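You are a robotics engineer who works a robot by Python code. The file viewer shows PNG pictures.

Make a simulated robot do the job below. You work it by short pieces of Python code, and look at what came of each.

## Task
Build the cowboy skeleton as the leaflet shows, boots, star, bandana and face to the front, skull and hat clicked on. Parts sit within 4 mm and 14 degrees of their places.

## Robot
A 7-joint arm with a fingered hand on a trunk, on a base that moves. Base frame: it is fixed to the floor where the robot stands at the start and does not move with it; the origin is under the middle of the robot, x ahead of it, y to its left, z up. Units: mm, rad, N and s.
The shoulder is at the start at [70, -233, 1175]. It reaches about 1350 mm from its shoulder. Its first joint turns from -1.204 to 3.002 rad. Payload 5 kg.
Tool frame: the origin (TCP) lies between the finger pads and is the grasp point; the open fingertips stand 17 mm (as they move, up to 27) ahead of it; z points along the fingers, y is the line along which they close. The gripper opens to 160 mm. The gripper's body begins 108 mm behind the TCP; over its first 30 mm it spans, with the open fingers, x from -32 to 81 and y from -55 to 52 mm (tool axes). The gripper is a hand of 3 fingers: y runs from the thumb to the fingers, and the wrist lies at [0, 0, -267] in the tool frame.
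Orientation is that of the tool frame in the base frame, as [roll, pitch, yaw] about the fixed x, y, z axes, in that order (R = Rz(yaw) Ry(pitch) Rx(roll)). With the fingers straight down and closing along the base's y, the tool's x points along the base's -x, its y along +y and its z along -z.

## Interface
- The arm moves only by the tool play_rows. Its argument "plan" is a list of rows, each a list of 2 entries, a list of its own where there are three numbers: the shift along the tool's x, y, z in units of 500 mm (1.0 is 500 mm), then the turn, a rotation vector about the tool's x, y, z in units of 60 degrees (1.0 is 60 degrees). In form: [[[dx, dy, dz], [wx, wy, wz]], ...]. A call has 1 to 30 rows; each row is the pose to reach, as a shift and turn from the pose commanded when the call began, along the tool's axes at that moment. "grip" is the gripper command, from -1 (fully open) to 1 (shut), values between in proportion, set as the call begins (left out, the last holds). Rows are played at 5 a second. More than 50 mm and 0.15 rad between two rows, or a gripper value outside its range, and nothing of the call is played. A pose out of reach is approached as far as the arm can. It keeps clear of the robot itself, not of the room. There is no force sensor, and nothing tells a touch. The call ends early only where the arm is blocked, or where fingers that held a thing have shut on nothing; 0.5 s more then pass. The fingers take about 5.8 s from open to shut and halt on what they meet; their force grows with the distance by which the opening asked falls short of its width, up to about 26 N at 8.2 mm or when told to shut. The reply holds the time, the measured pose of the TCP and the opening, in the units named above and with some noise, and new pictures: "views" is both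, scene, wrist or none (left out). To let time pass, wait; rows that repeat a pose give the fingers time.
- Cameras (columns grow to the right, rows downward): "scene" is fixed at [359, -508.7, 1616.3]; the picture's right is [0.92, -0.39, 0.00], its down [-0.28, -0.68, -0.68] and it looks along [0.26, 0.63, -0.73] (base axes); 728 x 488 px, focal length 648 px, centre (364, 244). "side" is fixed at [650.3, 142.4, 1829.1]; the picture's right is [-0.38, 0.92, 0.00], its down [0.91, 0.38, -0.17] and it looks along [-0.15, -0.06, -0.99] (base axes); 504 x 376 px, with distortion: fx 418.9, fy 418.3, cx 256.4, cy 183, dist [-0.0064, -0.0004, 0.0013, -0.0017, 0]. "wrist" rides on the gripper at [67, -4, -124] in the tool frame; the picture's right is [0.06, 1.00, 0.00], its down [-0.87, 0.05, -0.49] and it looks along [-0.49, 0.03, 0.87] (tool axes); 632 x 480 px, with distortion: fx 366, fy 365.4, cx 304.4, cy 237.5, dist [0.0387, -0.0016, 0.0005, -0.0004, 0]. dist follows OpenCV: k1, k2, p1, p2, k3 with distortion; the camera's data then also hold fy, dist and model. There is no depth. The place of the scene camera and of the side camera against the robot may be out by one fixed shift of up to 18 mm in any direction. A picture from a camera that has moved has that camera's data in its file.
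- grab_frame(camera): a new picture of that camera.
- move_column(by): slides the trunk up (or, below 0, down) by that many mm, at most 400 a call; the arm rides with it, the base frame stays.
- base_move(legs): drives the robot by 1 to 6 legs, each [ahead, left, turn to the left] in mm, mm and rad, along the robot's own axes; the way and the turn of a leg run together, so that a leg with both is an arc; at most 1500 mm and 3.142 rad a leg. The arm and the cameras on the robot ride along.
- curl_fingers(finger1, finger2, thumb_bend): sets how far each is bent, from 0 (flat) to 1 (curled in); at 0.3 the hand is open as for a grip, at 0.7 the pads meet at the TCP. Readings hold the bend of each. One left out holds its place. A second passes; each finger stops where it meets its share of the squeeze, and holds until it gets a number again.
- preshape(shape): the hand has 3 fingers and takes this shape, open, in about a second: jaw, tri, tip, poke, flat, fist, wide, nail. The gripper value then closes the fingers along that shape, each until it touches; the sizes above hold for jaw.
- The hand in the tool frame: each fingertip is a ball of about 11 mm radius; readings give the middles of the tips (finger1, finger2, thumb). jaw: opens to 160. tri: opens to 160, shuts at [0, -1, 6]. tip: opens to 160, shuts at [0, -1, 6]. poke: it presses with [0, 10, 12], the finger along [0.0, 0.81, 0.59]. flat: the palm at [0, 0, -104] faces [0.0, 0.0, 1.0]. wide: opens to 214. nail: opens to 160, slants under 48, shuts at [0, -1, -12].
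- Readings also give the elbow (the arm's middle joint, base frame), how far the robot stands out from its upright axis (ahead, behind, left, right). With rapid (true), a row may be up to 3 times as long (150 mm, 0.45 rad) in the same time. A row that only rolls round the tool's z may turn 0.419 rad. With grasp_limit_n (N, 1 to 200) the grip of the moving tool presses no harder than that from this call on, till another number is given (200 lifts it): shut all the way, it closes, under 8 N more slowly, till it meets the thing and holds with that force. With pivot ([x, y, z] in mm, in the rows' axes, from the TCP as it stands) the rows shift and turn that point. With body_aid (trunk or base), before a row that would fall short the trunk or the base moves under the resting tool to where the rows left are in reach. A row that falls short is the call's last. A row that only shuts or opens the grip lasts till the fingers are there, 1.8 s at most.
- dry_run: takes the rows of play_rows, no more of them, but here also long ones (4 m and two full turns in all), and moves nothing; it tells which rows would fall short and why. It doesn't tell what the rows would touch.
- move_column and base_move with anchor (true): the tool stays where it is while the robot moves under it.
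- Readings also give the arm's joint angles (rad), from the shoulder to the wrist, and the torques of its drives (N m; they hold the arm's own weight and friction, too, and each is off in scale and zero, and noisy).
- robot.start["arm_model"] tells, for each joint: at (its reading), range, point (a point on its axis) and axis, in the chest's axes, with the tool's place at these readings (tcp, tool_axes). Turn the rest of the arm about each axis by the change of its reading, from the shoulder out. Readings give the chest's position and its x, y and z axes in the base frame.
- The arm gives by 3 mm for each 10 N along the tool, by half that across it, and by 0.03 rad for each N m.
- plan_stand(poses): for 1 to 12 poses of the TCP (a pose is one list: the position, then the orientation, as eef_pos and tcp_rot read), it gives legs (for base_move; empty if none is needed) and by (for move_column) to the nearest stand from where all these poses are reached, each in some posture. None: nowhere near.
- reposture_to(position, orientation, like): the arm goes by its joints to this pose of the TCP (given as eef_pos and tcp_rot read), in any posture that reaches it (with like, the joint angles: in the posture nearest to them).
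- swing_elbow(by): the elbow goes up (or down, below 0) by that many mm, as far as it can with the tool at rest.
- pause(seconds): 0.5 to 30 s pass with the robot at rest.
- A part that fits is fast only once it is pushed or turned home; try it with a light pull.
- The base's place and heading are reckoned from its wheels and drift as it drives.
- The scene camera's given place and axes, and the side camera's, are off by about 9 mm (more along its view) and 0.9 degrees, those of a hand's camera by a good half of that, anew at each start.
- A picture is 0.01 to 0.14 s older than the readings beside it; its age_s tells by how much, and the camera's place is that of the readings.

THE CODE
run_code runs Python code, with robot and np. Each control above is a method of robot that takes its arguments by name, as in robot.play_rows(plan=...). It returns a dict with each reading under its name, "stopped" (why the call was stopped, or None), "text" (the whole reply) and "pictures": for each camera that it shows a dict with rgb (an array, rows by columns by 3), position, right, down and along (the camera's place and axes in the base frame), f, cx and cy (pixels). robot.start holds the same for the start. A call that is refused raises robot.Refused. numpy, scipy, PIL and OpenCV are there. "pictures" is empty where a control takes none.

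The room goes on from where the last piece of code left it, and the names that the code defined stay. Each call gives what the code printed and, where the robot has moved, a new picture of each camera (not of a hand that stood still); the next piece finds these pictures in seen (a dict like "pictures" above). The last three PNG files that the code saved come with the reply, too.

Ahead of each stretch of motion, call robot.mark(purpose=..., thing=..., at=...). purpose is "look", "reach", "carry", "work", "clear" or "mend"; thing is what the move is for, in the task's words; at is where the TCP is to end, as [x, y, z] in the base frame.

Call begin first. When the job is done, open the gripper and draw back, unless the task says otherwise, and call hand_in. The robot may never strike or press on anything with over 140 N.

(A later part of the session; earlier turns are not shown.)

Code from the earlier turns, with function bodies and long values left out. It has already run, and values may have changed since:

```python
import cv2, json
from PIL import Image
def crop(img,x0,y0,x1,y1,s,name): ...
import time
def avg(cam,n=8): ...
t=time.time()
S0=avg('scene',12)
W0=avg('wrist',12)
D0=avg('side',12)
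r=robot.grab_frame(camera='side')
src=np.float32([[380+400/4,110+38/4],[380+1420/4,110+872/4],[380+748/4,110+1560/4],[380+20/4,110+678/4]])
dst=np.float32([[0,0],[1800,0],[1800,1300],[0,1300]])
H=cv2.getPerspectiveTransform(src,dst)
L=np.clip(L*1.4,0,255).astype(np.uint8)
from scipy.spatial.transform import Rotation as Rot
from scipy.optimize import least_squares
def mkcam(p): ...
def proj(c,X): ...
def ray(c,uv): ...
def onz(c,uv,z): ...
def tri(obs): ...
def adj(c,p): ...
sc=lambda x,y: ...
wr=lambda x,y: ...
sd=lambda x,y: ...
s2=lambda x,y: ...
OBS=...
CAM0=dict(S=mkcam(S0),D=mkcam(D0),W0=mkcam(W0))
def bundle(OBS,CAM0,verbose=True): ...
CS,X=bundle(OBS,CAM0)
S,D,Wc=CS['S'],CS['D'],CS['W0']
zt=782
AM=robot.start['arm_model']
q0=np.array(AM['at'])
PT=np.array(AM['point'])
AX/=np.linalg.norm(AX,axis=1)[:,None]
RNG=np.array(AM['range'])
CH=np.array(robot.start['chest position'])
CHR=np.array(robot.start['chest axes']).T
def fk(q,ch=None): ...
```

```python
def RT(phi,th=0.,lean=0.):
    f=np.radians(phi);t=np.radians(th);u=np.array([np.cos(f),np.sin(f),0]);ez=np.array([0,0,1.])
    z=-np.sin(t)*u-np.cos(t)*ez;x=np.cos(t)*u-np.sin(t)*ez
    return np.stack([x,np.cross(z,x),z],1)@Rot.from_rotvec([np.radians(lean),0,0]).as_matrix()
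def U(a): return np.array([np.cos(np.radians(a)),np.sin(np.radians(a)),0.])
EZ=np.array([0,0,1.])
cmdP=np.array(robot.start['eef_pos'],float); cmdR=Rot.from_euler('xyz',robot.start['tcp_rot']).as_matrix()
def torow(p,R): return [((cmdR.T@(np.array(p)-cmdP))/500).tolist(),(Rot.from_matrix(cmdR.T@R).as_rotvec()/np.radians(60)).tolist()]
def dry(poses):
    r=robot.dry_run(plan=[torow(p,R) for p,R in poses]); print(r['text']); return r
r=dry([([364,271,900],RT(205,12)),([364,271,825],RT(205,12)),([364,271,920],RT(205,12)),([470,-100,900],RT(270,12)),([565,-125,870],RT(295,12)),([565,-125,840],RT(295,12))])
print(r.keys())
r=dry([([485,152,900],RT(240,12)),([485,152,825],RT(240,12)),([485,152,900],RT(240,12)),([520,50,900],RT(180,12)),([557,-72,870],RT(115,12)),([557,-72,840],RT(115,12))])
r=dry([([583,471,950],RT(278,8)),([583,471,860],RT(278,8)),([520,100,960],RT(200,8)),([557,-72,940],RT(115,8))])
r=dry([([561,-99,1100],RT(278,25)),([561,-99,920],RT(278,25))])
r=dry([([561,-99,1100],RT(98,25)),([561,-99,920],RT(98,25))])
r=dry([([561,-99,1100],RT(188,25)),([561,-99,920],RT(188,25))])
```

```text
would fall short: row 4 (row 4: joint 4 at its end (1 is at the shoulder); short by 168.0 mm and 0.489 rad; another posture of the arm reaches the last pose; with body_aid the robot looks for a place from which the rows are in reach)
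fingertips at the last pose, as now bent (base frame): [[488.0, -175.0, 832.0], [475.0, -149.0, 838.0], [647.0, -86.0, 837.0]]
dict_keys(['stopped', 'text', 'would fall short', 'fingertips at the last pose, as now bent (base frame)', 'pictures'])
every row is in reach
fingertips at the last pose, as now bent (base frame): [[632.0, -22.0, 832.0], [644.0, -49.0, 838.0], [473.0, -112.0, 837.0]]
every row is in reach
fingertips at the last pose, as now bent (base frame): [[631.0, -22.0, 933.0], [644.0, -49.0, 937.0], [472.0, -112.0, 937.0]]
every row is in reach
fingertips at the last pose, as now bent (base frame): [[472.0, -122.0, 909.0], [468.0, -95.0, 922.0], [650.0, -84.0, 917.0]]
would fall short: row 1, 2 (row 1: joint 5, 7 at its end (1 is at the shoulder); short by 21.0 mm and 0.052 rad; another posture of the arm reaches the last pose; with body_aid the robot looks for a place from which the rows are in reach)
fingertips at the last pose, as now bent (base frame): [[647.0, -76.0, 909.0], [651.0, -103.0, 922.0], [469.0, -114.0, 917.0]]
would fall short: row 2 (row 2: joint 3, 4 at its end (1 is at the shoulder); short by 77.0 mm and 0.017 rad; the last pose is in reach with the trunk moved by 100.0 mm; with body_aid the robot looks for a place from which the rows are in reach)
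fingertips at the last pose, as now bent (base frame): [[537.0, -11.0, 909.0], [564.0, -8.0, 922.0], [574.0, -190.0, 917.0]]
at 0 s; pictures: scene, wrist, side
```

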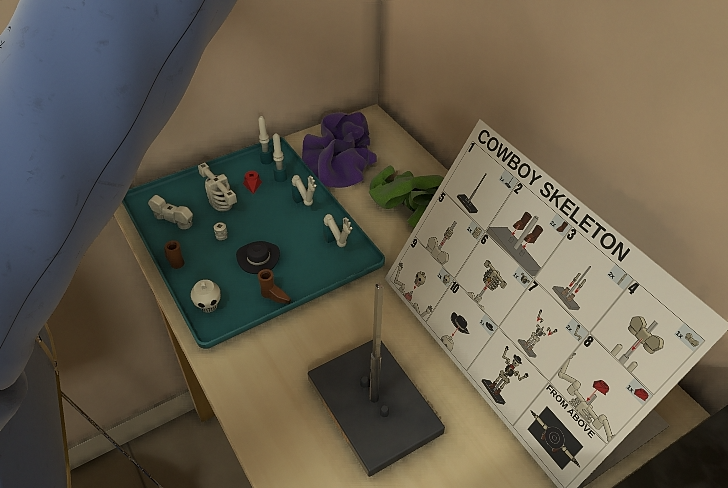

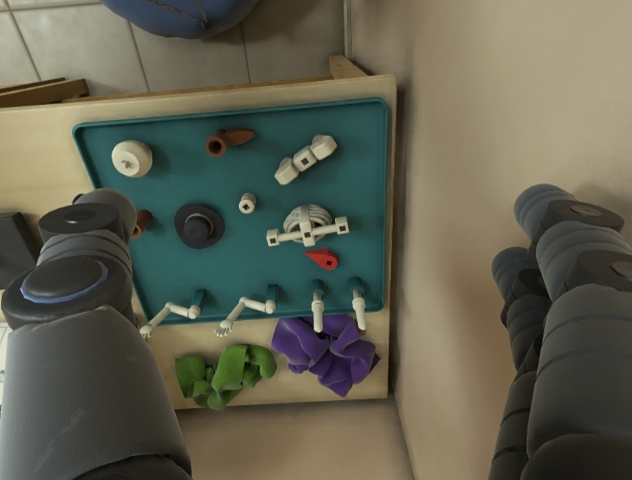

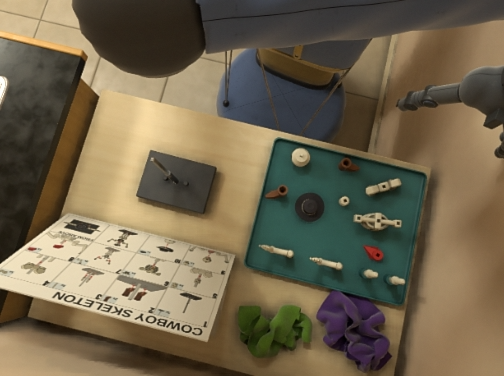

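```python
def jac(q,ch):
    R=np.eye(3);t=np.zeros(3);pts=[];axs=[]
    for i in range(7):
        pts.append(R@PT[i]+t);axs.append(R@AX[i])
        Ri=Rot.from_rotvec(AX[i]*(q[i]-q0[i])).as_matrix()
        t=t+R@(PT[i]-Ri@PT[i]);R=R@Ri
    p=R@np.array(AM['tcp'])+t; Rt=R@np.array(AM['tool_axes']).T
    J=np.array([np.r_[CHR@np.cross(a,p-pt)/300,CHR@a] for a,pt in zip(axs,pts)]).T
    return CHR@p+ch,CHR@Rt,J,np.array(pts)@CHR.T+ch
def ik(p,R,q,ch,n=60):
    q=q.copy()
    for i in range(n):
        pp,RR,J,pts=jac(q,ch)
        e=np.r_[(p-pp)/300,Rot.from_matrix(R@RR.T).as_rotvec()]
        if np.linalg.norm(e)<1e-4:break
        dq=J.T@np.linalg.solve(J@J.T+1e-4*np.eye(6),e); m=np.abs(dq).max()
        if m>0.15:dq*=0.15/m
        q=q+dq
    return q,np.linalg.norm(e),pts
def manifold(p,R,q,ch):
    q,e,pts=ik(p,R,q,ch,200); out=[]
    for s in (1,-1):
        qq=q.copy();prev=None
        for k in range(24):
            _,_,J,_=jac(qq,ch); n=np.linalg.svd(J)[2][-1]
            if prev is None: n=n*s*np.sign(n[2])
            elif n@prev<0:n=-n
            prev=n; qq,e,pts=ik(p,R,qq+0.15*n,ch)
            out.append((s*(k+1),np.minimum(qq-RNG[:,0],RNG[:,1]-qq).min(),qq,pts[3]))
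    return sorted(out,key=lambda a:a[0])
keys={'bootR':([565,-125,840],RT(295,12)),'bootL':([557,-72,840],RT(115,12)),'top188':([561,-99,1100],RT(188,0)),'top278':([561,-99,1100],RT(278,0)),'leg':([583,471,860],RT(278,8)),'bootA':([364,271,825],RT(205,12))}
for up in (0,200,350):
    ch=CH+[0,0,up]; print('up',up)
    for k,(p,R) in keys.items():
        m=manifold(np.array(p,float),R,q0,ch); ok=[a for a in m if a[1]>0.03]
        if not ok: print(' ',k,'none');continue
        b=max(m,key=lambda a:a[1]); print(' ',k,'best',round(b[1],2),b[2],b[3].round(0),'from',ok[0][3].round(0),'to',ok[-1][3].round(0),len(ok))
```

```text
up 0
  bootR best 0.27 [ 1.9   0.76 -1.95  2.25 -1.12  0.2  -0.52] [ 485. -593. 1301.] from [ 468. -490. 1478.] to [ 491. -607. 1182.] 10
  bootL none
  top188 best 0.31 [ 2.5   0.54 -2.06  2.21 -1.13  0.65  1.48] [ 384. -491. 1565.] from [ 284. -390. 1671.] to [ 442. -518. 1487.] 9
  top278 best 0.31 [ 2.5   0.54 -2.05  2.21 -1.13  0.65 -0.09] [ 385. -492. 1563.] from [ 285. -392. 1671.] to [ 443. -519. 1485.] 9
  leg best 0.05 [ 1.7  -0.35 -1.63  1.33 -1.36  0.15 -0.01] [ 581.   -6. 1240.] from [ 559.    3. 1323.] to [ 581.   -6. 1240.] 4
  bootA best 0.12 [ 1.83 -0.27 -1.71  2.19 -1.35 -0.1   2.02] [ 584.  -46. 1306.] from [ 500.   -7. 1459.] to [ 584.  -46. 1306.] 4
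up 200
  bootR best 0.41 [ 1.62  0.7  -2.09  2.11 -0.96 -0.08 -0.68] [ 522. -569. 1377.] from [ 555. -495. 1490.] to [ 466. -597. 1208.] 10
  bootL best 0.07 [ 1.66  0.29 -2.13  2.12 -1.27 -0.24  2.93] [ 617. -363. 1403.] from [ 619. -315. 1467.] to [ 617. -363. 1403.] 3
  top188 best 0.23 [ 2.06  0.57 -1.96  2.28 -1.22  0.23  1.54] [ 512. -504. 1593.] from [ 445. -381. 1768.] to [ 529. -521. 1528.] 9
  top278 best 0.23 [ 2.05  0.57 -1.95  2.28 -1.23  0.23 -0.03] [ 513. -506. 1590.] from [ 447. -384. 1765.] to [ 522. -515. 1557.] 8
  leg best 0.05 [ 1.31 -0.36 -1.61  1.19 -1.38 -0.21 -0.2 ] [ 566.   -2. 1243.] from [ 575.    4. 1297.] to [ 566.   -2. 1243.] 3
  bootA best 0.09 [ 1.44 -0.28 -1.96  2.02 -1.37 -0.46  1.88] [ 594.  -43. 1293.] from [ 585.   -6. 1373.] to [ 594.  -43. 1293.] 3
up 350
  bootR best 0.51 [ 1.28  0.69 -1.95  1.91 -0.95 -0.23 -0.89] [ 503. -563. 1382.] from [ 575. -481. 1506.] to [ 394. -567. 1209.] 12
  bootL best 0.2 [ 1.37  0.31 -2.11  1.9  -1.26 -0.46  2.77] [ 600. -373. 1395.] from [ 633. -239. 1533.] to [ 572. -403. 1335.] 7
  top188 best 0.28 [ 1.82  0.53 -2.05  2.23 -1.16 -0.04  1.5 ] [ 560. -490. 1630.] from [ 549. -377. 1784.] to [ 555. -519. 1529.] 8
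  top278 best 0.28 [ 1.81  0.54 -2.04  2.23 -1.17 -0.04 -0.07] [ 560. -491. 1627.] from [ 549. -380. 1781.] to [ 555. -519. 1526.] 8
  leg best 0.03 [ 1.02 -0.37 -1.53  0.96 -1.32 -0.49 -0.49] [ 507.    4. 1261.] from [ 518.    6. 1281.] to [ 495.    4. 1243.] 3
  bootA best 0.16 [ 1.21 -0.24 -2.11  1.82 -1.24 -0.65  1.65] [ 566.  -66. 1318.] from [ 572.  -17. 1389.] to [ 543. -106. 1248.] 5
at 0 s; pictures: none, as the robot has not moved
```

```python
from scipy.ndimage import gaussian_filter1d
ST=dict(s=np.r_[cmdP,180.,0.,0.]); LOG=[]; last=None
def path(wps,v=35.,w=7.,nmin=2,rnd=12.):
    W=np.array([ST['s']]+[np.r_[x,np.zeros(6-len(x))] for x in wps],float)
    d=np.diff(W,axis=0); c=np.maximum(np.linalg.norm(d[:,:3],axis=1)/v,np.linalg.norm(d[:,3:],axis=1)/w)+1e-6
    s=np.r_[0,np.cumsum(c)]; T=s[-1]; ss=np.linspace(0,T,600)
    Q=np.stack([np.interp(ss,s,W[:,k]) for k in range(6)],1)
    if len(W)>2 and rnd>0:
        E=np.vstack([2*Q[0]-Q[:0:-1],Q,2*Q[-1]-Q[-2::-1]]); Q=gaussian_filter1d(E,min(rnd/v/T*600,100),axis=0)[599:1199]
    n=nmin
    while True:
        k=np.arange(n); sp=np.minimum(1,np.minimum((k+0.8)/2.5,(n-k-0.4)/3.0))
        if sp.sum()>=T:break
        n+=1
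    tt=np.cumsum(sp)/sp.sum()*T
    return np.stack([np.interp(tt,ss,Q[:,k]) for k in range(6)],1)
def meas(r): return np.array(r['eef_pos'],float),Rot.from_euler('xyz',r['tcp_rot']).as_matrix()
def report(r):
    p,R=meas(r)
    print('t',r['time'],'stop',r['stopped'],'p',p,'dP',p-cmdP,'dR',np.degrees(Rot.from_matrix(R@cmdR.T).as_rotvec()),'w',r['grip_width'])
    print('  tips',r['fingertips'],'q',r['joint angles'],'elb',r['elbow'],'tq',r['joint torques'])
def go(wps,grip=None,lim=None,test=False,**kw):
    global cmdP,cmdR,last
    Q=path(wps,**kw)
    if test:
        idx=np.unique(np.linspace(0,len(Q)-1,min(len(Q),30)).round().astype(int))
        print(len(Q),'rows'); return dry([(q[:3],RT(*q[3:])) for q in Q[idx]])
    for i in range(0,len(Q),30):
        part=Q[i:i+30]; a=dict(plan=[torow(q[:3],RT(*q[3:])) for q in part])
        if grip is not None and i==0:a['grip']=float(np.clip(1-grip/80,-1,1))
        if lim is not None:a['grasp_limit_n']=lim
        r=robot.play_rows(**a)
        cmdP=part[-1][:3].copy();cmdR=RT(*part[-1][3:]);ST['s']=part[-1].copy();last=r;LOG.append((ST['s'].copy(),r))
        if r['stopped'] or 'short' in r['text']: print(r['text']);break
    report(r); return r
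def mark(p,t,at): robot.mark(purpose=p,thing=t,at=[round(float(a),1) for a in at[:3]])
mark('reach','boot',[363.8,271.1,826])
r=robot.move_column(by=270,anchor=True); print(r['text']); report(r)
go([[363.8,271.1,885,209,12]],test=True)
```

```text
time: 1.6
eef_pos: [302.7, 372.3, 1142.0]
tcp_rot: [3.141, -0.002, -3.14]
grip_width: 159.9
shape: jaw
bend: [0.3, 0.3, 0.3]
fingertips: [[15.4, 90.9, 7.4], [-15.1, 88.5, 6.1], [0.9, -91.9, 5.2]]
joint angles: [2.161, -0.335, -1.335, 1.864, -1.414, 0.532, 2.307]
joint torques: [28.47, 17.85, 16.68, -8.22, 0.13, 0.0, 0.09]
elbow: [498.5, -13.9, 1529.8]
out of reach, approached as far as the arm can: row 1
trunk travel left (down, up): [-626.0, 314.0]
robot x, y, heading: [0.7, 0.5, -0.002]
stands out: [603.0, 280.0, 475.0, 321.0]
chest position: [5.1, 0.5, 1234.3]
chest axes: [[1.0, 0.0, -0.0032], [0.0, 1.0, -0.0003], [0.0032, 0.0003, 1.0]]
t 1.6 stop None p [ 302.7  372.3 1142. ] dP [-0.4 -0.2 -0.2] dR [0. 0. 0.] w 159.9
  tips [[15.4, 90.9, 7.4], [-15.1, 88.5, 6.1], [0.9, -91.9, 5.2]] q [2.161, -0.335, -1.335, 1.864, -1.414, 0.532, 2.307] elb [498.5, -13.9, 1529.8] tq [28.47, 17.85, 16.68, -8.22, 0.13, 0.0, 0.09]
11 rows
every row is in reach
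fingertips at the last pose, as now bent (base frame): [[308.0, 344.0, 876.0], [334.0, 358.0, 882.0], [408.0, 191.0, 881.0]]
at 2 s; pictures: scene, wrist, side
```

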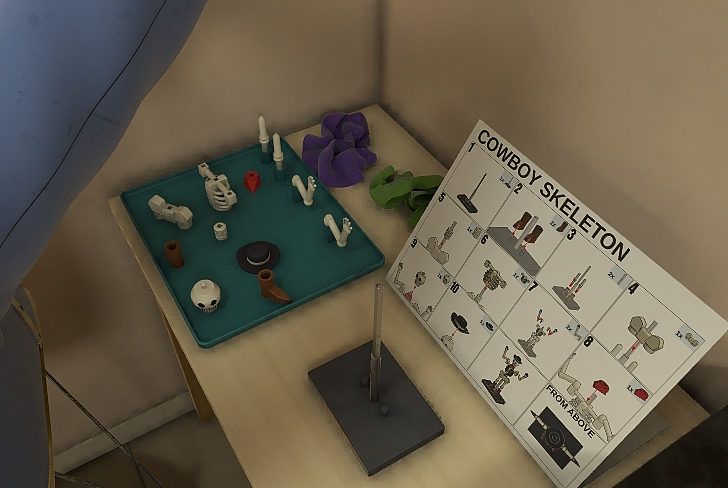

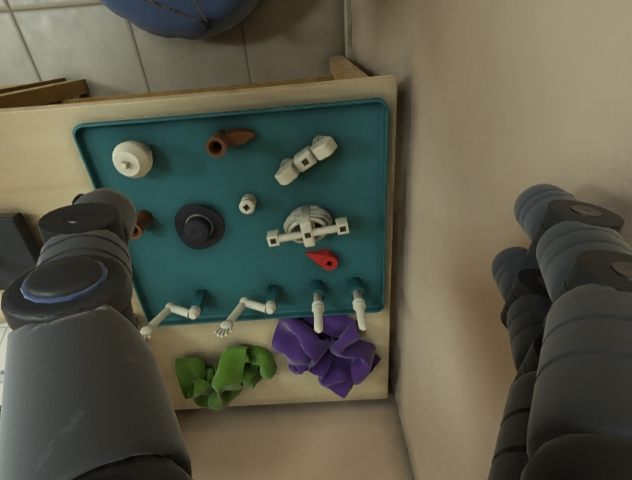

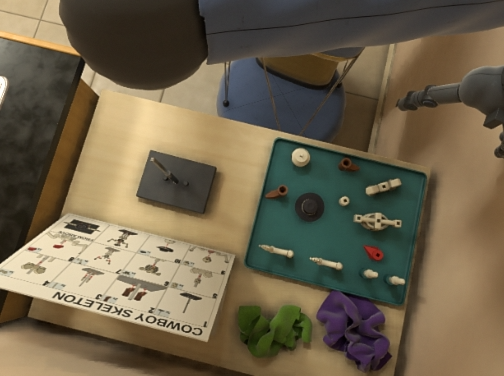

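```python
V={}
def snap(name,n=3,cams=('wrist',)):
    for c in cams:
        ps=[robot.grab_frame(camera=c)['pictures'][c] for i in range(n)]
        p=dict(ps[0]); p['rgb']=np.clip(np.mean([q['rgb'] for q in ps],0)+.5,0,255).astype(np.uint8)
        for k in ('position','right','down','along'): p[k]=np.mean([q[k] for q in ps],0)
        p['sd']=np.std([q['position'] for q in ps],0); p['state']=ST['s'].copy(); p['r']={k:v for k,v in last.items() if k!='pictures'}
        V[name+{'wrist':'','scene':'_S','side':'_D'}[c]]=p
    return V.get(name)
def show(p,box=None,s=2,name='a.png',pts=None,cam=None,gain=1.3,lines=None):
    im=p['rgb']; x0,y0,x1,y1=box or (0,0,im.shape[1],im.shape[0])
    o=cv2.resize(im[y0:y1,x0:x1],None,fx=s,fy=s,interpolation=cv2.INTER_CUBIC)
    o=np.ascontiguousarray((255*np.clip(o/255.*gain,0,1)**0.85).astype(np.uint8))
    if pts is not None:
        for uv in proj(cam,np.array(pts,float)):
            if np.abs(uv).max()<5000: cv2.drawMarker(o,(int(round((uv[0]-x0)*s)),int(round((uv[1]-y0)*s))),(255,0,255),cv2.MARKER_CROSS,12,1)
    for L in (lines or []):
        uv=(proj(cam,np.array(L,float))-[x0,y0])*s
        cv2.polylines(o,[np.round(uv*16).astype(np.int32)],False,(0,255,0),1,cv2.LINE_AA,4)
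    Image.fromarray(o).save(name)
def circ(c,r,R=np.eye(3)): return np.array(c)+np.array([r*U(a) for a in np.linspace(0,360,49)])@R.T
go([[363.8,271.1,885,209,12]],grip=44,v=20)
p=snap('w1'); print(p['sd'],p['position'])
show(p,pts=list(X.values()),cam=mkcam(p))
```

```text
t 6.1 stop None p [364.  272.2 884.9] dP [ 0.2  1.1 -0.1] dR [-0.19 -0.08 -0.13] w 45.4
  tips [[14.3, 31.9, 5.5], [-15.0, 32.1, 6.1], [-0.4, -33.4, 4.9]] q [2.018, -0.305, -1.803, 2.208, -1.119, -0.059, 1.993] elb [548.4, -28.3, 1454.5] tq [31.48, 11.52, 14.75, -3.34, -0.09, -0.34, 0.24]
[0. 0. 0.] [284.9 225.8 992.9]
at 6 s; pictures: scene, wrist, side, a.png
```

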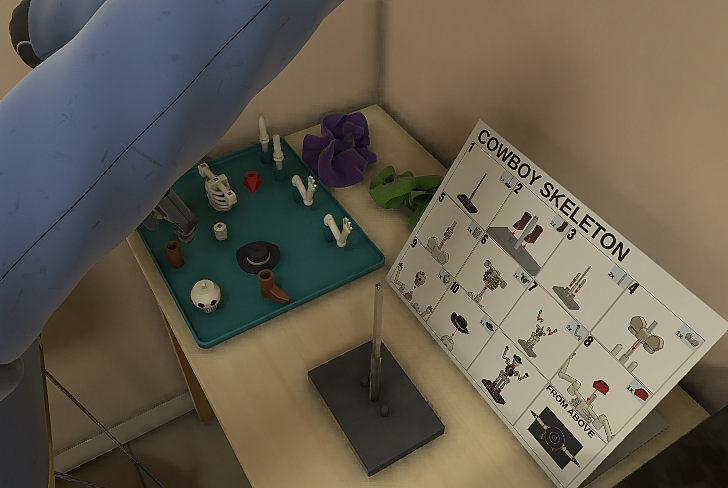

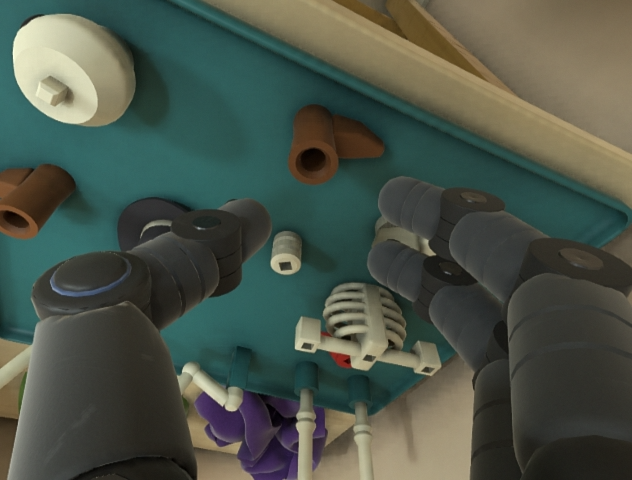

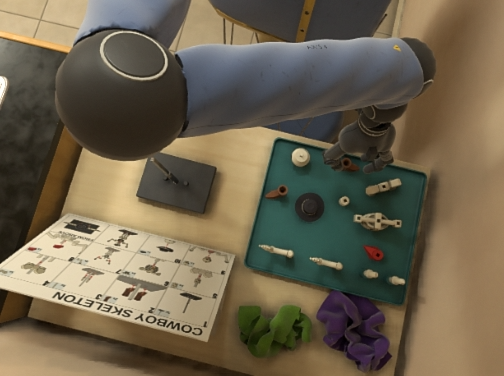

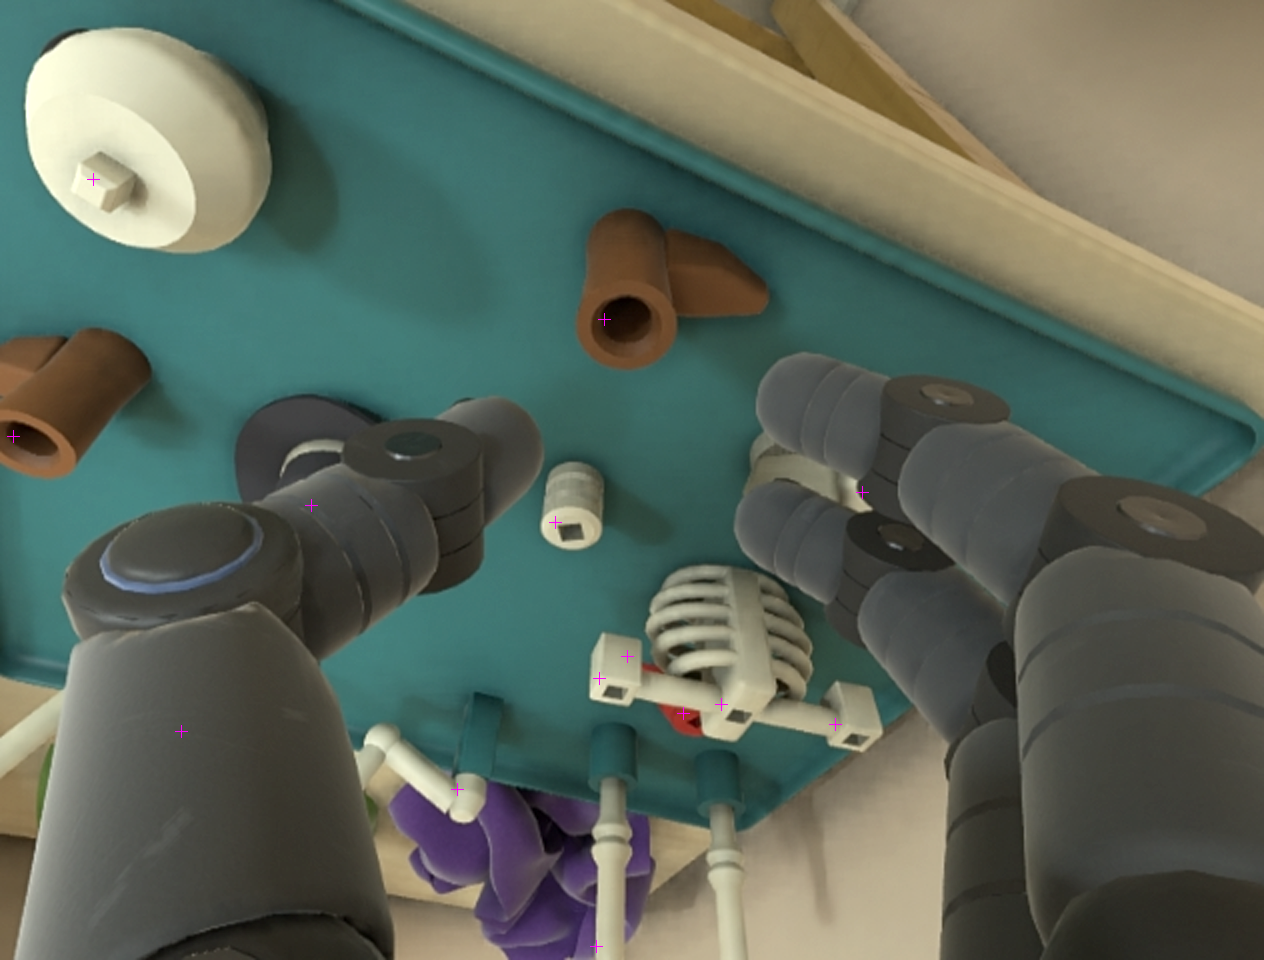

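```python
p=V['w1']
show(p,(200,90,460,300),6,'a.png',gain=1.2)
show(p,(170,270,450,480),6,'b.png',gain=1.1)
show(p,(0,0,160,250),6,'c.png',gain=1.0)
pm,Rm=meas(last); c=mkcam(p); print(Rm.T@(c['C']-pm), Rm.T@c['R'])
pm,Rm=meas(robot.start); c=mkcam(W0); print(Rm.T@(c['C']-pm), (Rm.T@c['R']).round(4).tolist())
```

```text
[  67.27   -2.82 -124.66] [[ 0.06 -0.87 -0.49]
 [ 1.    0.05  0.03]
 [ 0.   -0.49  0.87]]
[  66.15   -1.52 -123.37] [[0.0593, -0.8687, -0.4917], [0.9982, 0.0521, 0.0283], [0.0011, -0.4925, 0.8703]]
at 6 s; pictures: a.png, b.png, c.png
```

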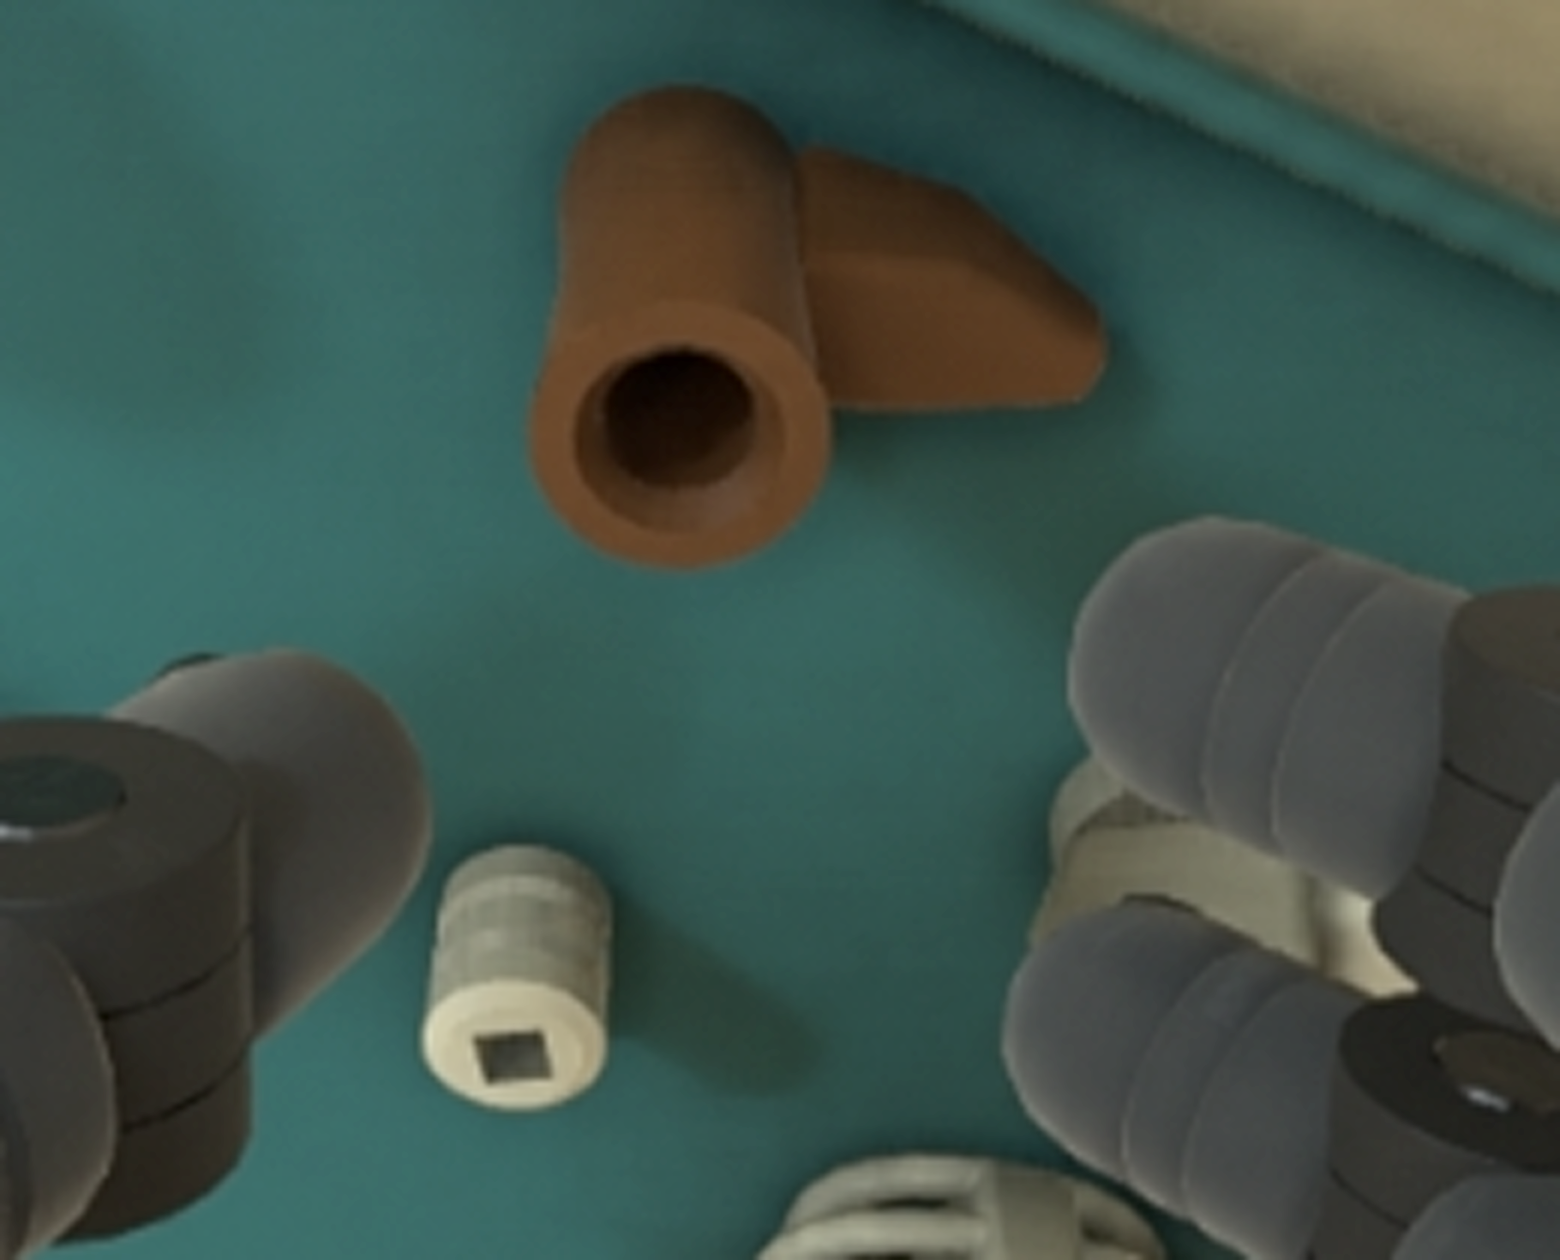

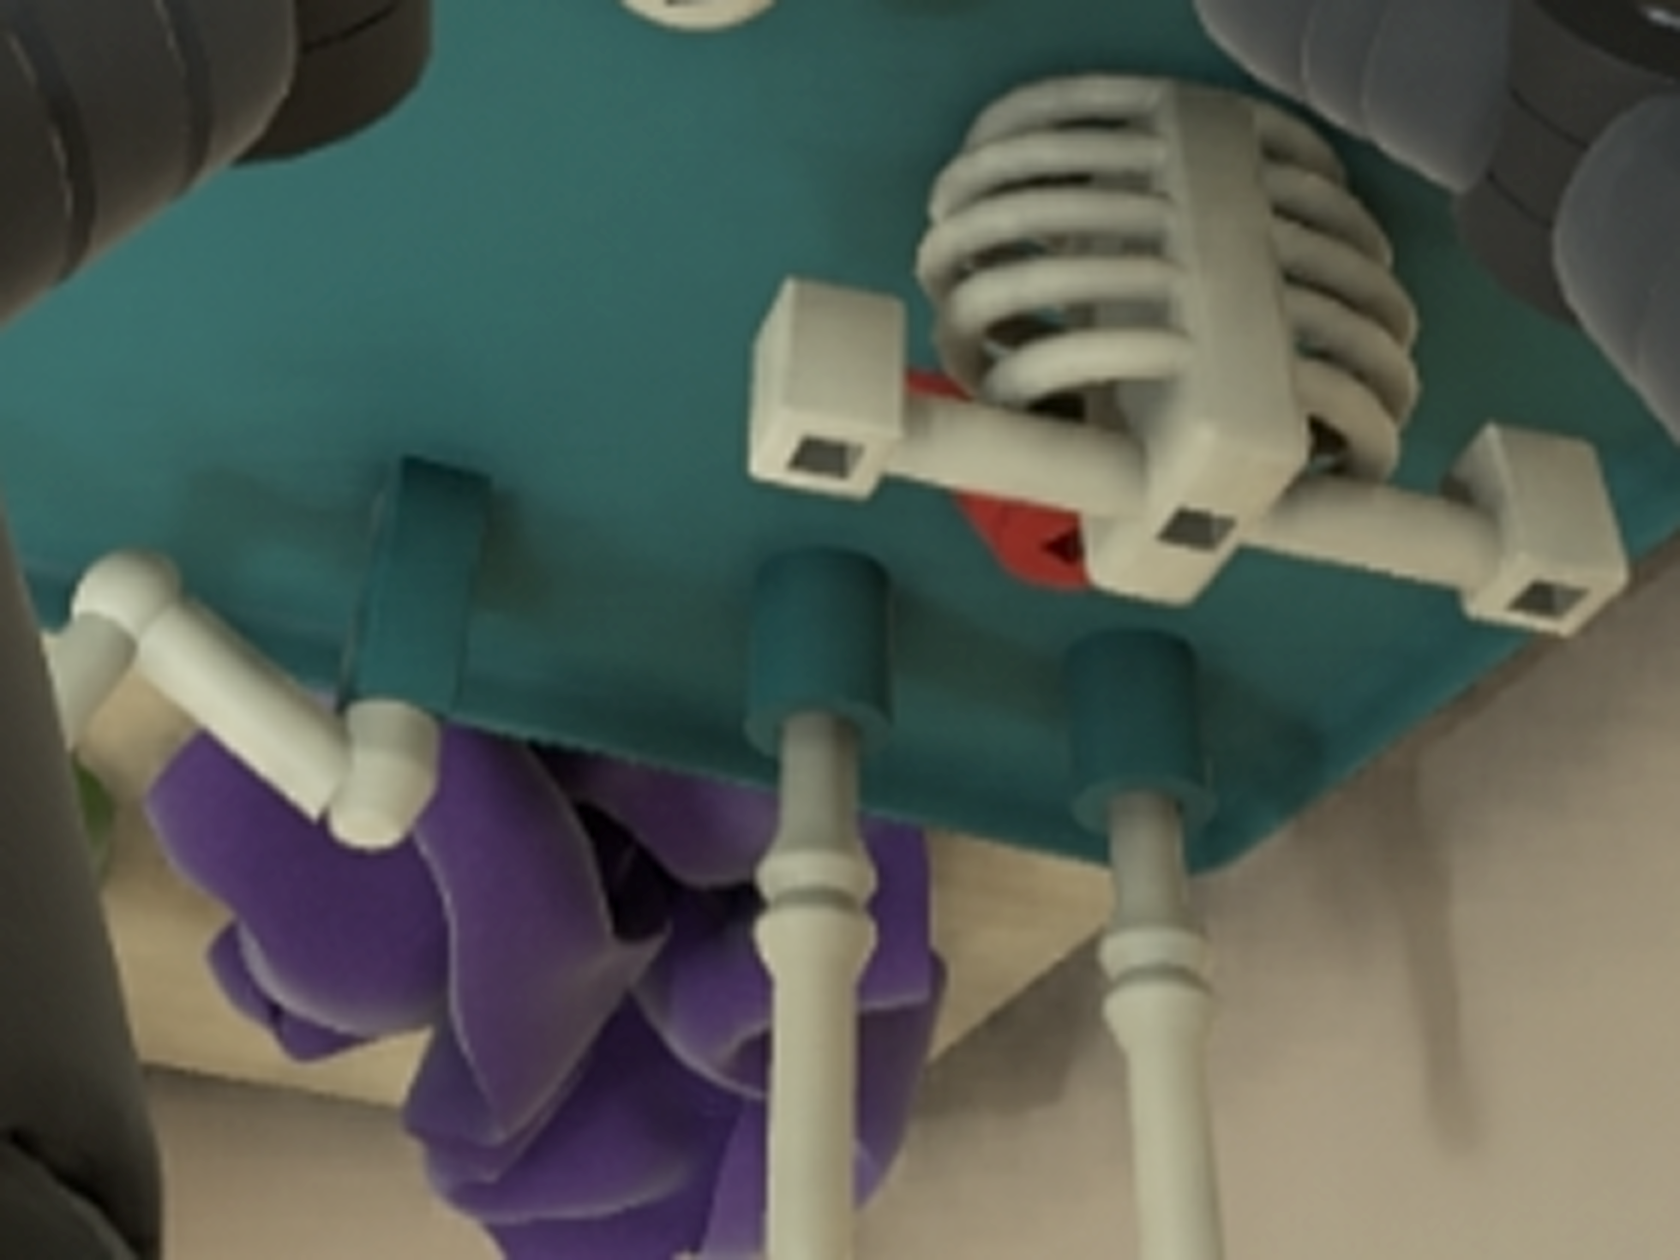

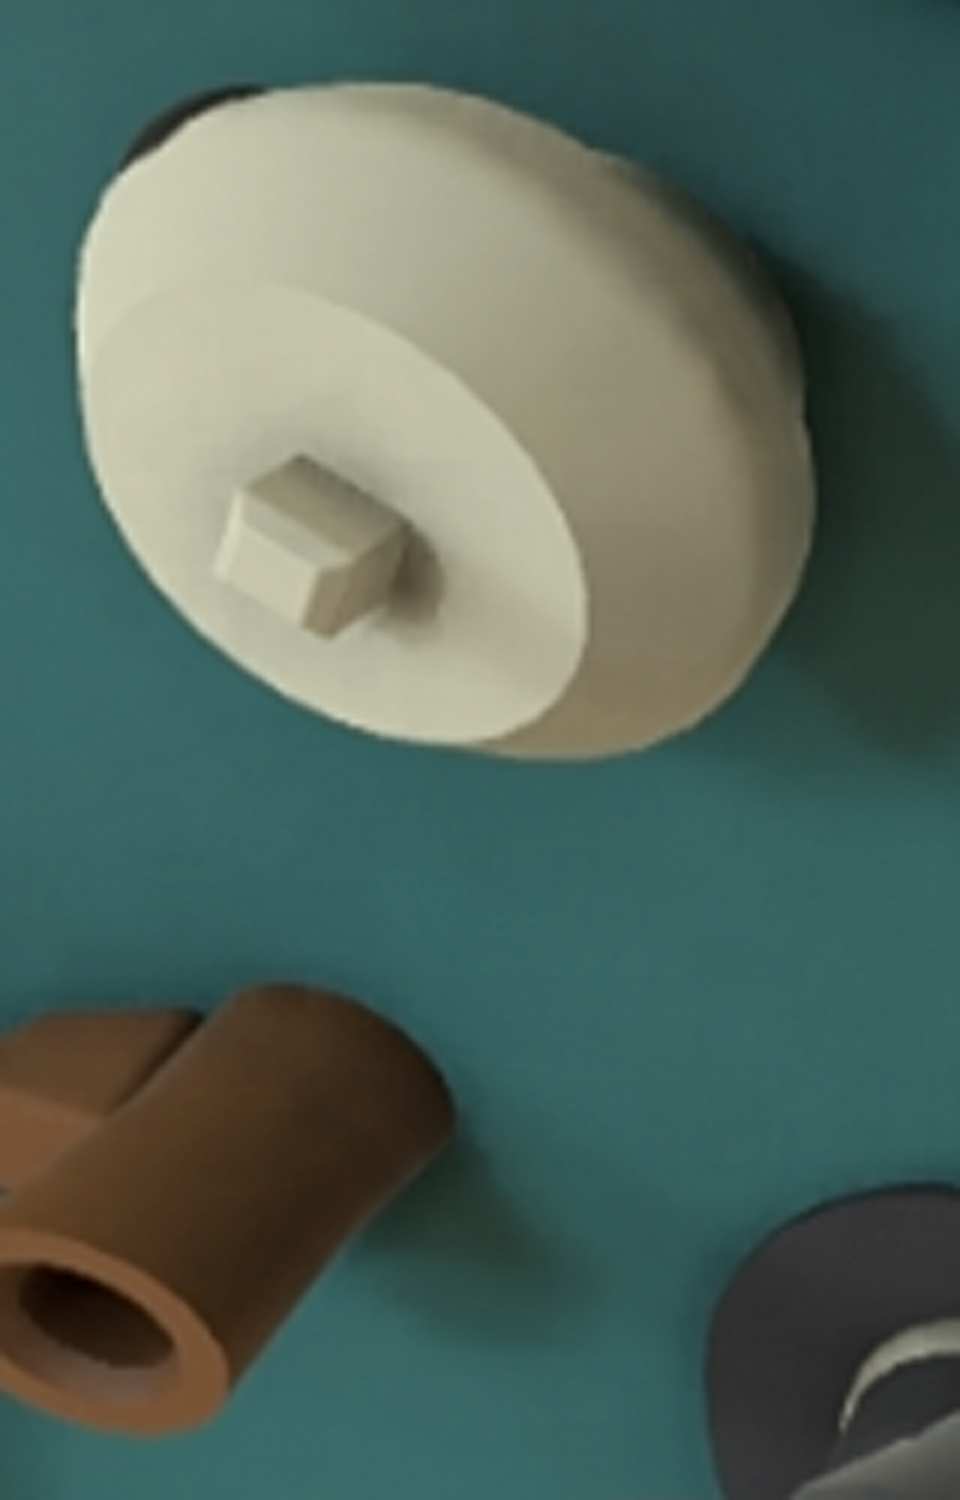

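```python
def cv(box,s): return lambda x,y:(box[0]+x/s,box[1]+y/s)
a=cv((200,90),6);b=cv((170,270),6);c_=cv((0,0),6)
def add(view,d):
    for n,uv in d.items(): OBS.setdefault(n,{})[view]=uv
add('w1',dict(bootA=a(681,436),spine=a(514,1057),ribc=b(1197,528),ribm=b(826,456),ribp=b(1548,598),skull=c_(268,572),bootB=c_(84,1325),knee2=b(816,880),knee1=b(1156,962),toeA=a(1097,355)))
add('W0',dict(toeA=wr(780,172))); add('D',dict(toeA=sd(1199,241),toeB=sd(727,383))); add('S',dict(toeB=sc(722,801),knee1=sc(616,156),knee2=sc(673,224)))
V['W0']=dict(W0,r={k:v for k,v in robot.start.items() if k!='pictures'},state=np.r_[303.1,372.5,1142.2,180,0,0])
CT=dict(mkcam(W0)); CT['C']=np.array([67.,-3.6,-124]); CT['R']=Rot.from_matrix(np.array([[0.0593,-0.8687,-0.4917],[0.9982,0.0521,0.0283],[0.0011,-0.4925,0.8703]])).as_matrix()
TIPS=[([15,31.9,5.5],a(1225,675)),([-15,32.1,6.1],a(1146,1045)),([0,-33.4,4.9],a(276,803))]
def toolpose(v,mode):
    if mode=='tcp': return meas(V[v]['r'])
    if mode=='cmd': s=V[v]['state']; return s[:3],RT(*s[3:])
    c=mkcam(V[v]); R=c['R']@CT['R'].T; return c['C']-R@CT['C'],R
def place(ct,p,R):
    c=dict(ct); c['C']=p+R@ct['C']; c['R']=R@ct['R']; return c
from scipy.sparse import lil_matrix
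def bundle(mode='cam',verbose=1,sp=0.7,sr=0.002):
    names=[n for n in OBS if len(OBS[n])>1]; views=sorted({k for n in names for k in OBS[n]}-{'S','D'}); nv=len(views)
    TP={v:toolpose(v,mode) for v in views}
    sig=np.r_[[10,10,13],[.012]*3,[10,10,13],[.012]*3,[3,3,5],[.006]*3,np.tile([sp]*3+[sr]*3,nv)]; n0=len(sig)
    def cams(p):
        ct=adj(CT,p[12:18]); cs=dict(S=adj(CAM0['S'],p[:6]),D=adj(CAM0['D'],p[6:12]),T=ct)
        for i,v in enumerate(views):
            e=p[18+6*i:24+6*i]; cs[v]=place(ct,TP[v][0]+e[:3],Rot.from_rotvec(e[3:]).as_matrix()@TP[v][1])
        return cs
    c0=cams(np.zeros(n0)); X0=np.array([tri([(c0[k],uv) for k,uv in OBS[n].items()]) for n in names])
    by={k:([i for i,n in enumerate(names) if k in OBS[n]],np.array([OBS[n][k] for n in names if k in OBS[n]])) for k in views+['S','D']}
    tp=np.array([t[0] for t in TIPS],float);tu=np.array([t[1] for t in TIPS])
    def res(p):
        cs=cams(p); Xx=p[n0:].reshape(-1,3); r=[p[:n0]/sig,(proj(cs['T'],tp)-tu).ravel()/2.0]
        for k,(ii,uv) in by.items(): r.append((proj(cs[k],Xx[ii])-uv).ravel()/0.5)
        return np.concatenate(r)
    s=least_squares(res,np.r_[np.zeros(n0),X0.ravel()],x_scale=np.r_[sig,np.ones(X0.size)],loss='soft_l1',f_scale=2)
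    cs=cams(s.x); Xx=dict(zip(names,s.x[n0:].reshape(-1,3)))
    print(mode,'cost',s.cost)
    if verbose:
        for k,row in zip(['S','D','T']+views,s.x[:n0].reshape(-1,6)*[1,1,1,57.3,57.3,57.3]): print(' ',k,row)
        print('tips',(proj(cs['T'],tp)-tu).round(1).tolist())
    if verbose>1:
        for n in names: print(n,Xx[n],[(k,(proj(cs[k],Xx[n])[0]-uv).round(1).tolist()) for k,uv in OBS[n].items()])
    return cs,Xx
bundle('cam');CS,X=bundle('tcp',2)
```

```text
cam cost 22.233652375735723
  S [-0.66 -2.1   5.35 -0.23  0.38  0.32]
  D [ 7.63 -5.26  6.49  0.37  0.05 -0.  ]
  T [ -6.76  -2.02 -10.27  -0.    -0.53  -0.37]
  W0 [-0.11  0.01  0.13 -0.05  0.08  0.07]
  w1 [ 0.14 -0.05 -0.11  0.07 -0.06 -0.06]
tips [[0.4, -0.6], [0.6, -1.5], [-1.7, 1.9]]
tcp cost 21.173353635826917
  S [ 0.71 -0.05  2.89 -0.11  0.38  0.22]
  D [ 6.98 -5.62  4.7   0.3   0.04 -0.1 ]
  T [ -7.46  -2.33 -10.49  -0.13  -0.26  -0.41]
  W0 [ 0.14  0.15  0.05 -0.02  0.05  0.07]
  w1 [-0.1  -0.17 -0.04  0.05 -0.06 -0.05]
tips [[0.2, -0.5], [0.3, -1.7], [-1.6, 1.7]]
pelvis [371.23 367.54 832.56] [('S', [0.1, 0.0]), ('W0', [0.1, 0.0]), ('D', [-0.0, -0.2])]
ribc [459.21 376.51 859.95] [('S', [-0.0, 0.2]), ('W0', [0.1, 0.0]), ('D', [0.0, -0.0]), ('w1', [-0.0, 0.1])]
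ribp [447.13 420.62 859.87] [('S', [-0.1, -0.1]), ('W0', [0.1, 0.4]), ('D', [-0.1, -0.3]), ('w1', [0.0, -0.2])]
ribm [471.49 332.38 859.7 ] [('S', [-0.2, -0.2]), ('W0', [0.3, 0.0]), ('D', [-0.1, -0.1]), ('w1', [-0.2, -0.1])]
spine [439.11 293.71 830.43] [('S', [-0.2, -0.0]), ('W0', [0.3, 0.0]), ('D', [0.0, -0.0]), ('w1', [-0.2, -0.0])]
band [529.04 413.73 816.93] [('S', [0.1, -0.2]), ('W0', [-0.1, -0.2]), ('D', [0.0, 0.0])]
bandtip [520.41 376.4  804.57] [('S', [0.2, -0.5]), ('W0', [-0.1, -0.4]), ('D', [-0.2, 0.0])]
bootA [355.91 261.51 847.23] [('S', [-0.0, 0.3]), ('W0', [0.2, -0.2]), ('D', [0.1, -0.3]), ('w1', [-0.1, 0.2])]
bootB [475.66 146.59 845.42] [('S', [-0.3, 0.6]), ('D', [0.3, 0.4]), ('w1', [-0.0, 0.1])]
skull [383.55 155.99 856.66] [('S', [0.3, -0.5]), ('W0', [-0.4, 1.2]), ('D', [0.3, -0.2]), ('w1', [0.2, -0.3])]
leg1 [571.26 458.59 903.18] [('S', [-0.2, 0.0]), ('W0', [-0.1, -0.0]), ('D', [0.0, 0.2])]
leg2 [580.41 400.23 902.61] [('S', [-0.2, 0.1]), ('W0', [-0.0, 0.0]), ('D', [-0.1, 0.2])]
arm1 [589.94 330.82 852.13] [('S', [0.3, -0.1]), ('W0', [-0.1, -0.1]), ('D', [0.3, -0.2])]
arm2 [607.68 216.93 851.61] [('S', [0.2, -0.2]), ('W0', [-0.1, -0.2]), ('D', [0.1, 0.1])]
hat [483.36 221.47 825.1 ] [('S', [0.0, 0.1]), ('W0', [0.2, 0.2]), ('D', [-0.2, -0.4])]
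rod [ 552.61 -101.2  1061.02] [('S', [0.0, -0.0]), ('D', [0.0, -0.0])]
c1 [482.33 -26.11 816.32] [('S', [-0.2, -0.0]), ('D', [-0.2, 0.2])]
c3 [ 620.75 -176.54  818.38] [('S', [-0.0, 0.0]), ('D', [-0.0, 0.0])]
c4 [ 504.69 -193.04  818.26] [('S', [0.1, -0.0]), ('D', [0.2, -0.2])]
pegL [547.8  -75.58 831.34] [('S', [0.1, 0.0]), ('D', [0.1, -0.1])]
pegR [ 555.21 -126.3   830.08] [('S', [-0.1, 0.0]), ('D', [-0.1, 0.1])]
knee2 [580.59 400.52 853.44] [('w1', [0.2, 0.3]), ('S', [0.2, 0.8])]
knee1 [571.47 459.18 854.58] [('w1', [0.0, 0.0]), ('S', [0.0, 0.1])]
toeA [346.41 302.31 807.59] [('w1', [0.1, 0.1]), ('W0', [-0.2, -0.3]), ('D', [-0.2, 0.6])]
toeB [501.9  112.61 808.47] [('D', [-0.2, 0.2]), ('S', [-0.2, -0.0])]
at 6 s; pictures: none, as the robot has not moved
```

```python
snap('w1',cams=('scene','side'))
def ball(cam,c,r):
    v=c-cam['C'];d=np.linalg.norm(v);v=v/d;a=np.cross(v,[0.3,0.5,0.8]);a/=np.linalg.norm(a);b=np.cross(v,a)
    return circ(c-v*r*r/d,r*np.sqrt(1-r*r/d/d),np.stack([a,b,v],1))
pm,Rm=meas(last); tips=[pm+Rm@np.array(t) for t in last['fingertips']]
show(V['w1_D'],(310,90,420,190),12,'a.png',cam=CS['D'],lines=[ball(CS['D'],t,11) for t in tips],gain=1.8)
show(V['w1_S'],(140,180,240,280),12,'b.png',cam=CS['S'],lines=[ball(CS['S'],t,11) for t in tips],gain=2.2)
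show(V['w1'],(200,150,460,320),6,'c.png',cam=CS['T'],lines=[ball(CS['T'],np.array(t[0],float),11) for t in TIPS])
```

```text
at 6 s; pictures: a.png, b.png, c.png
```

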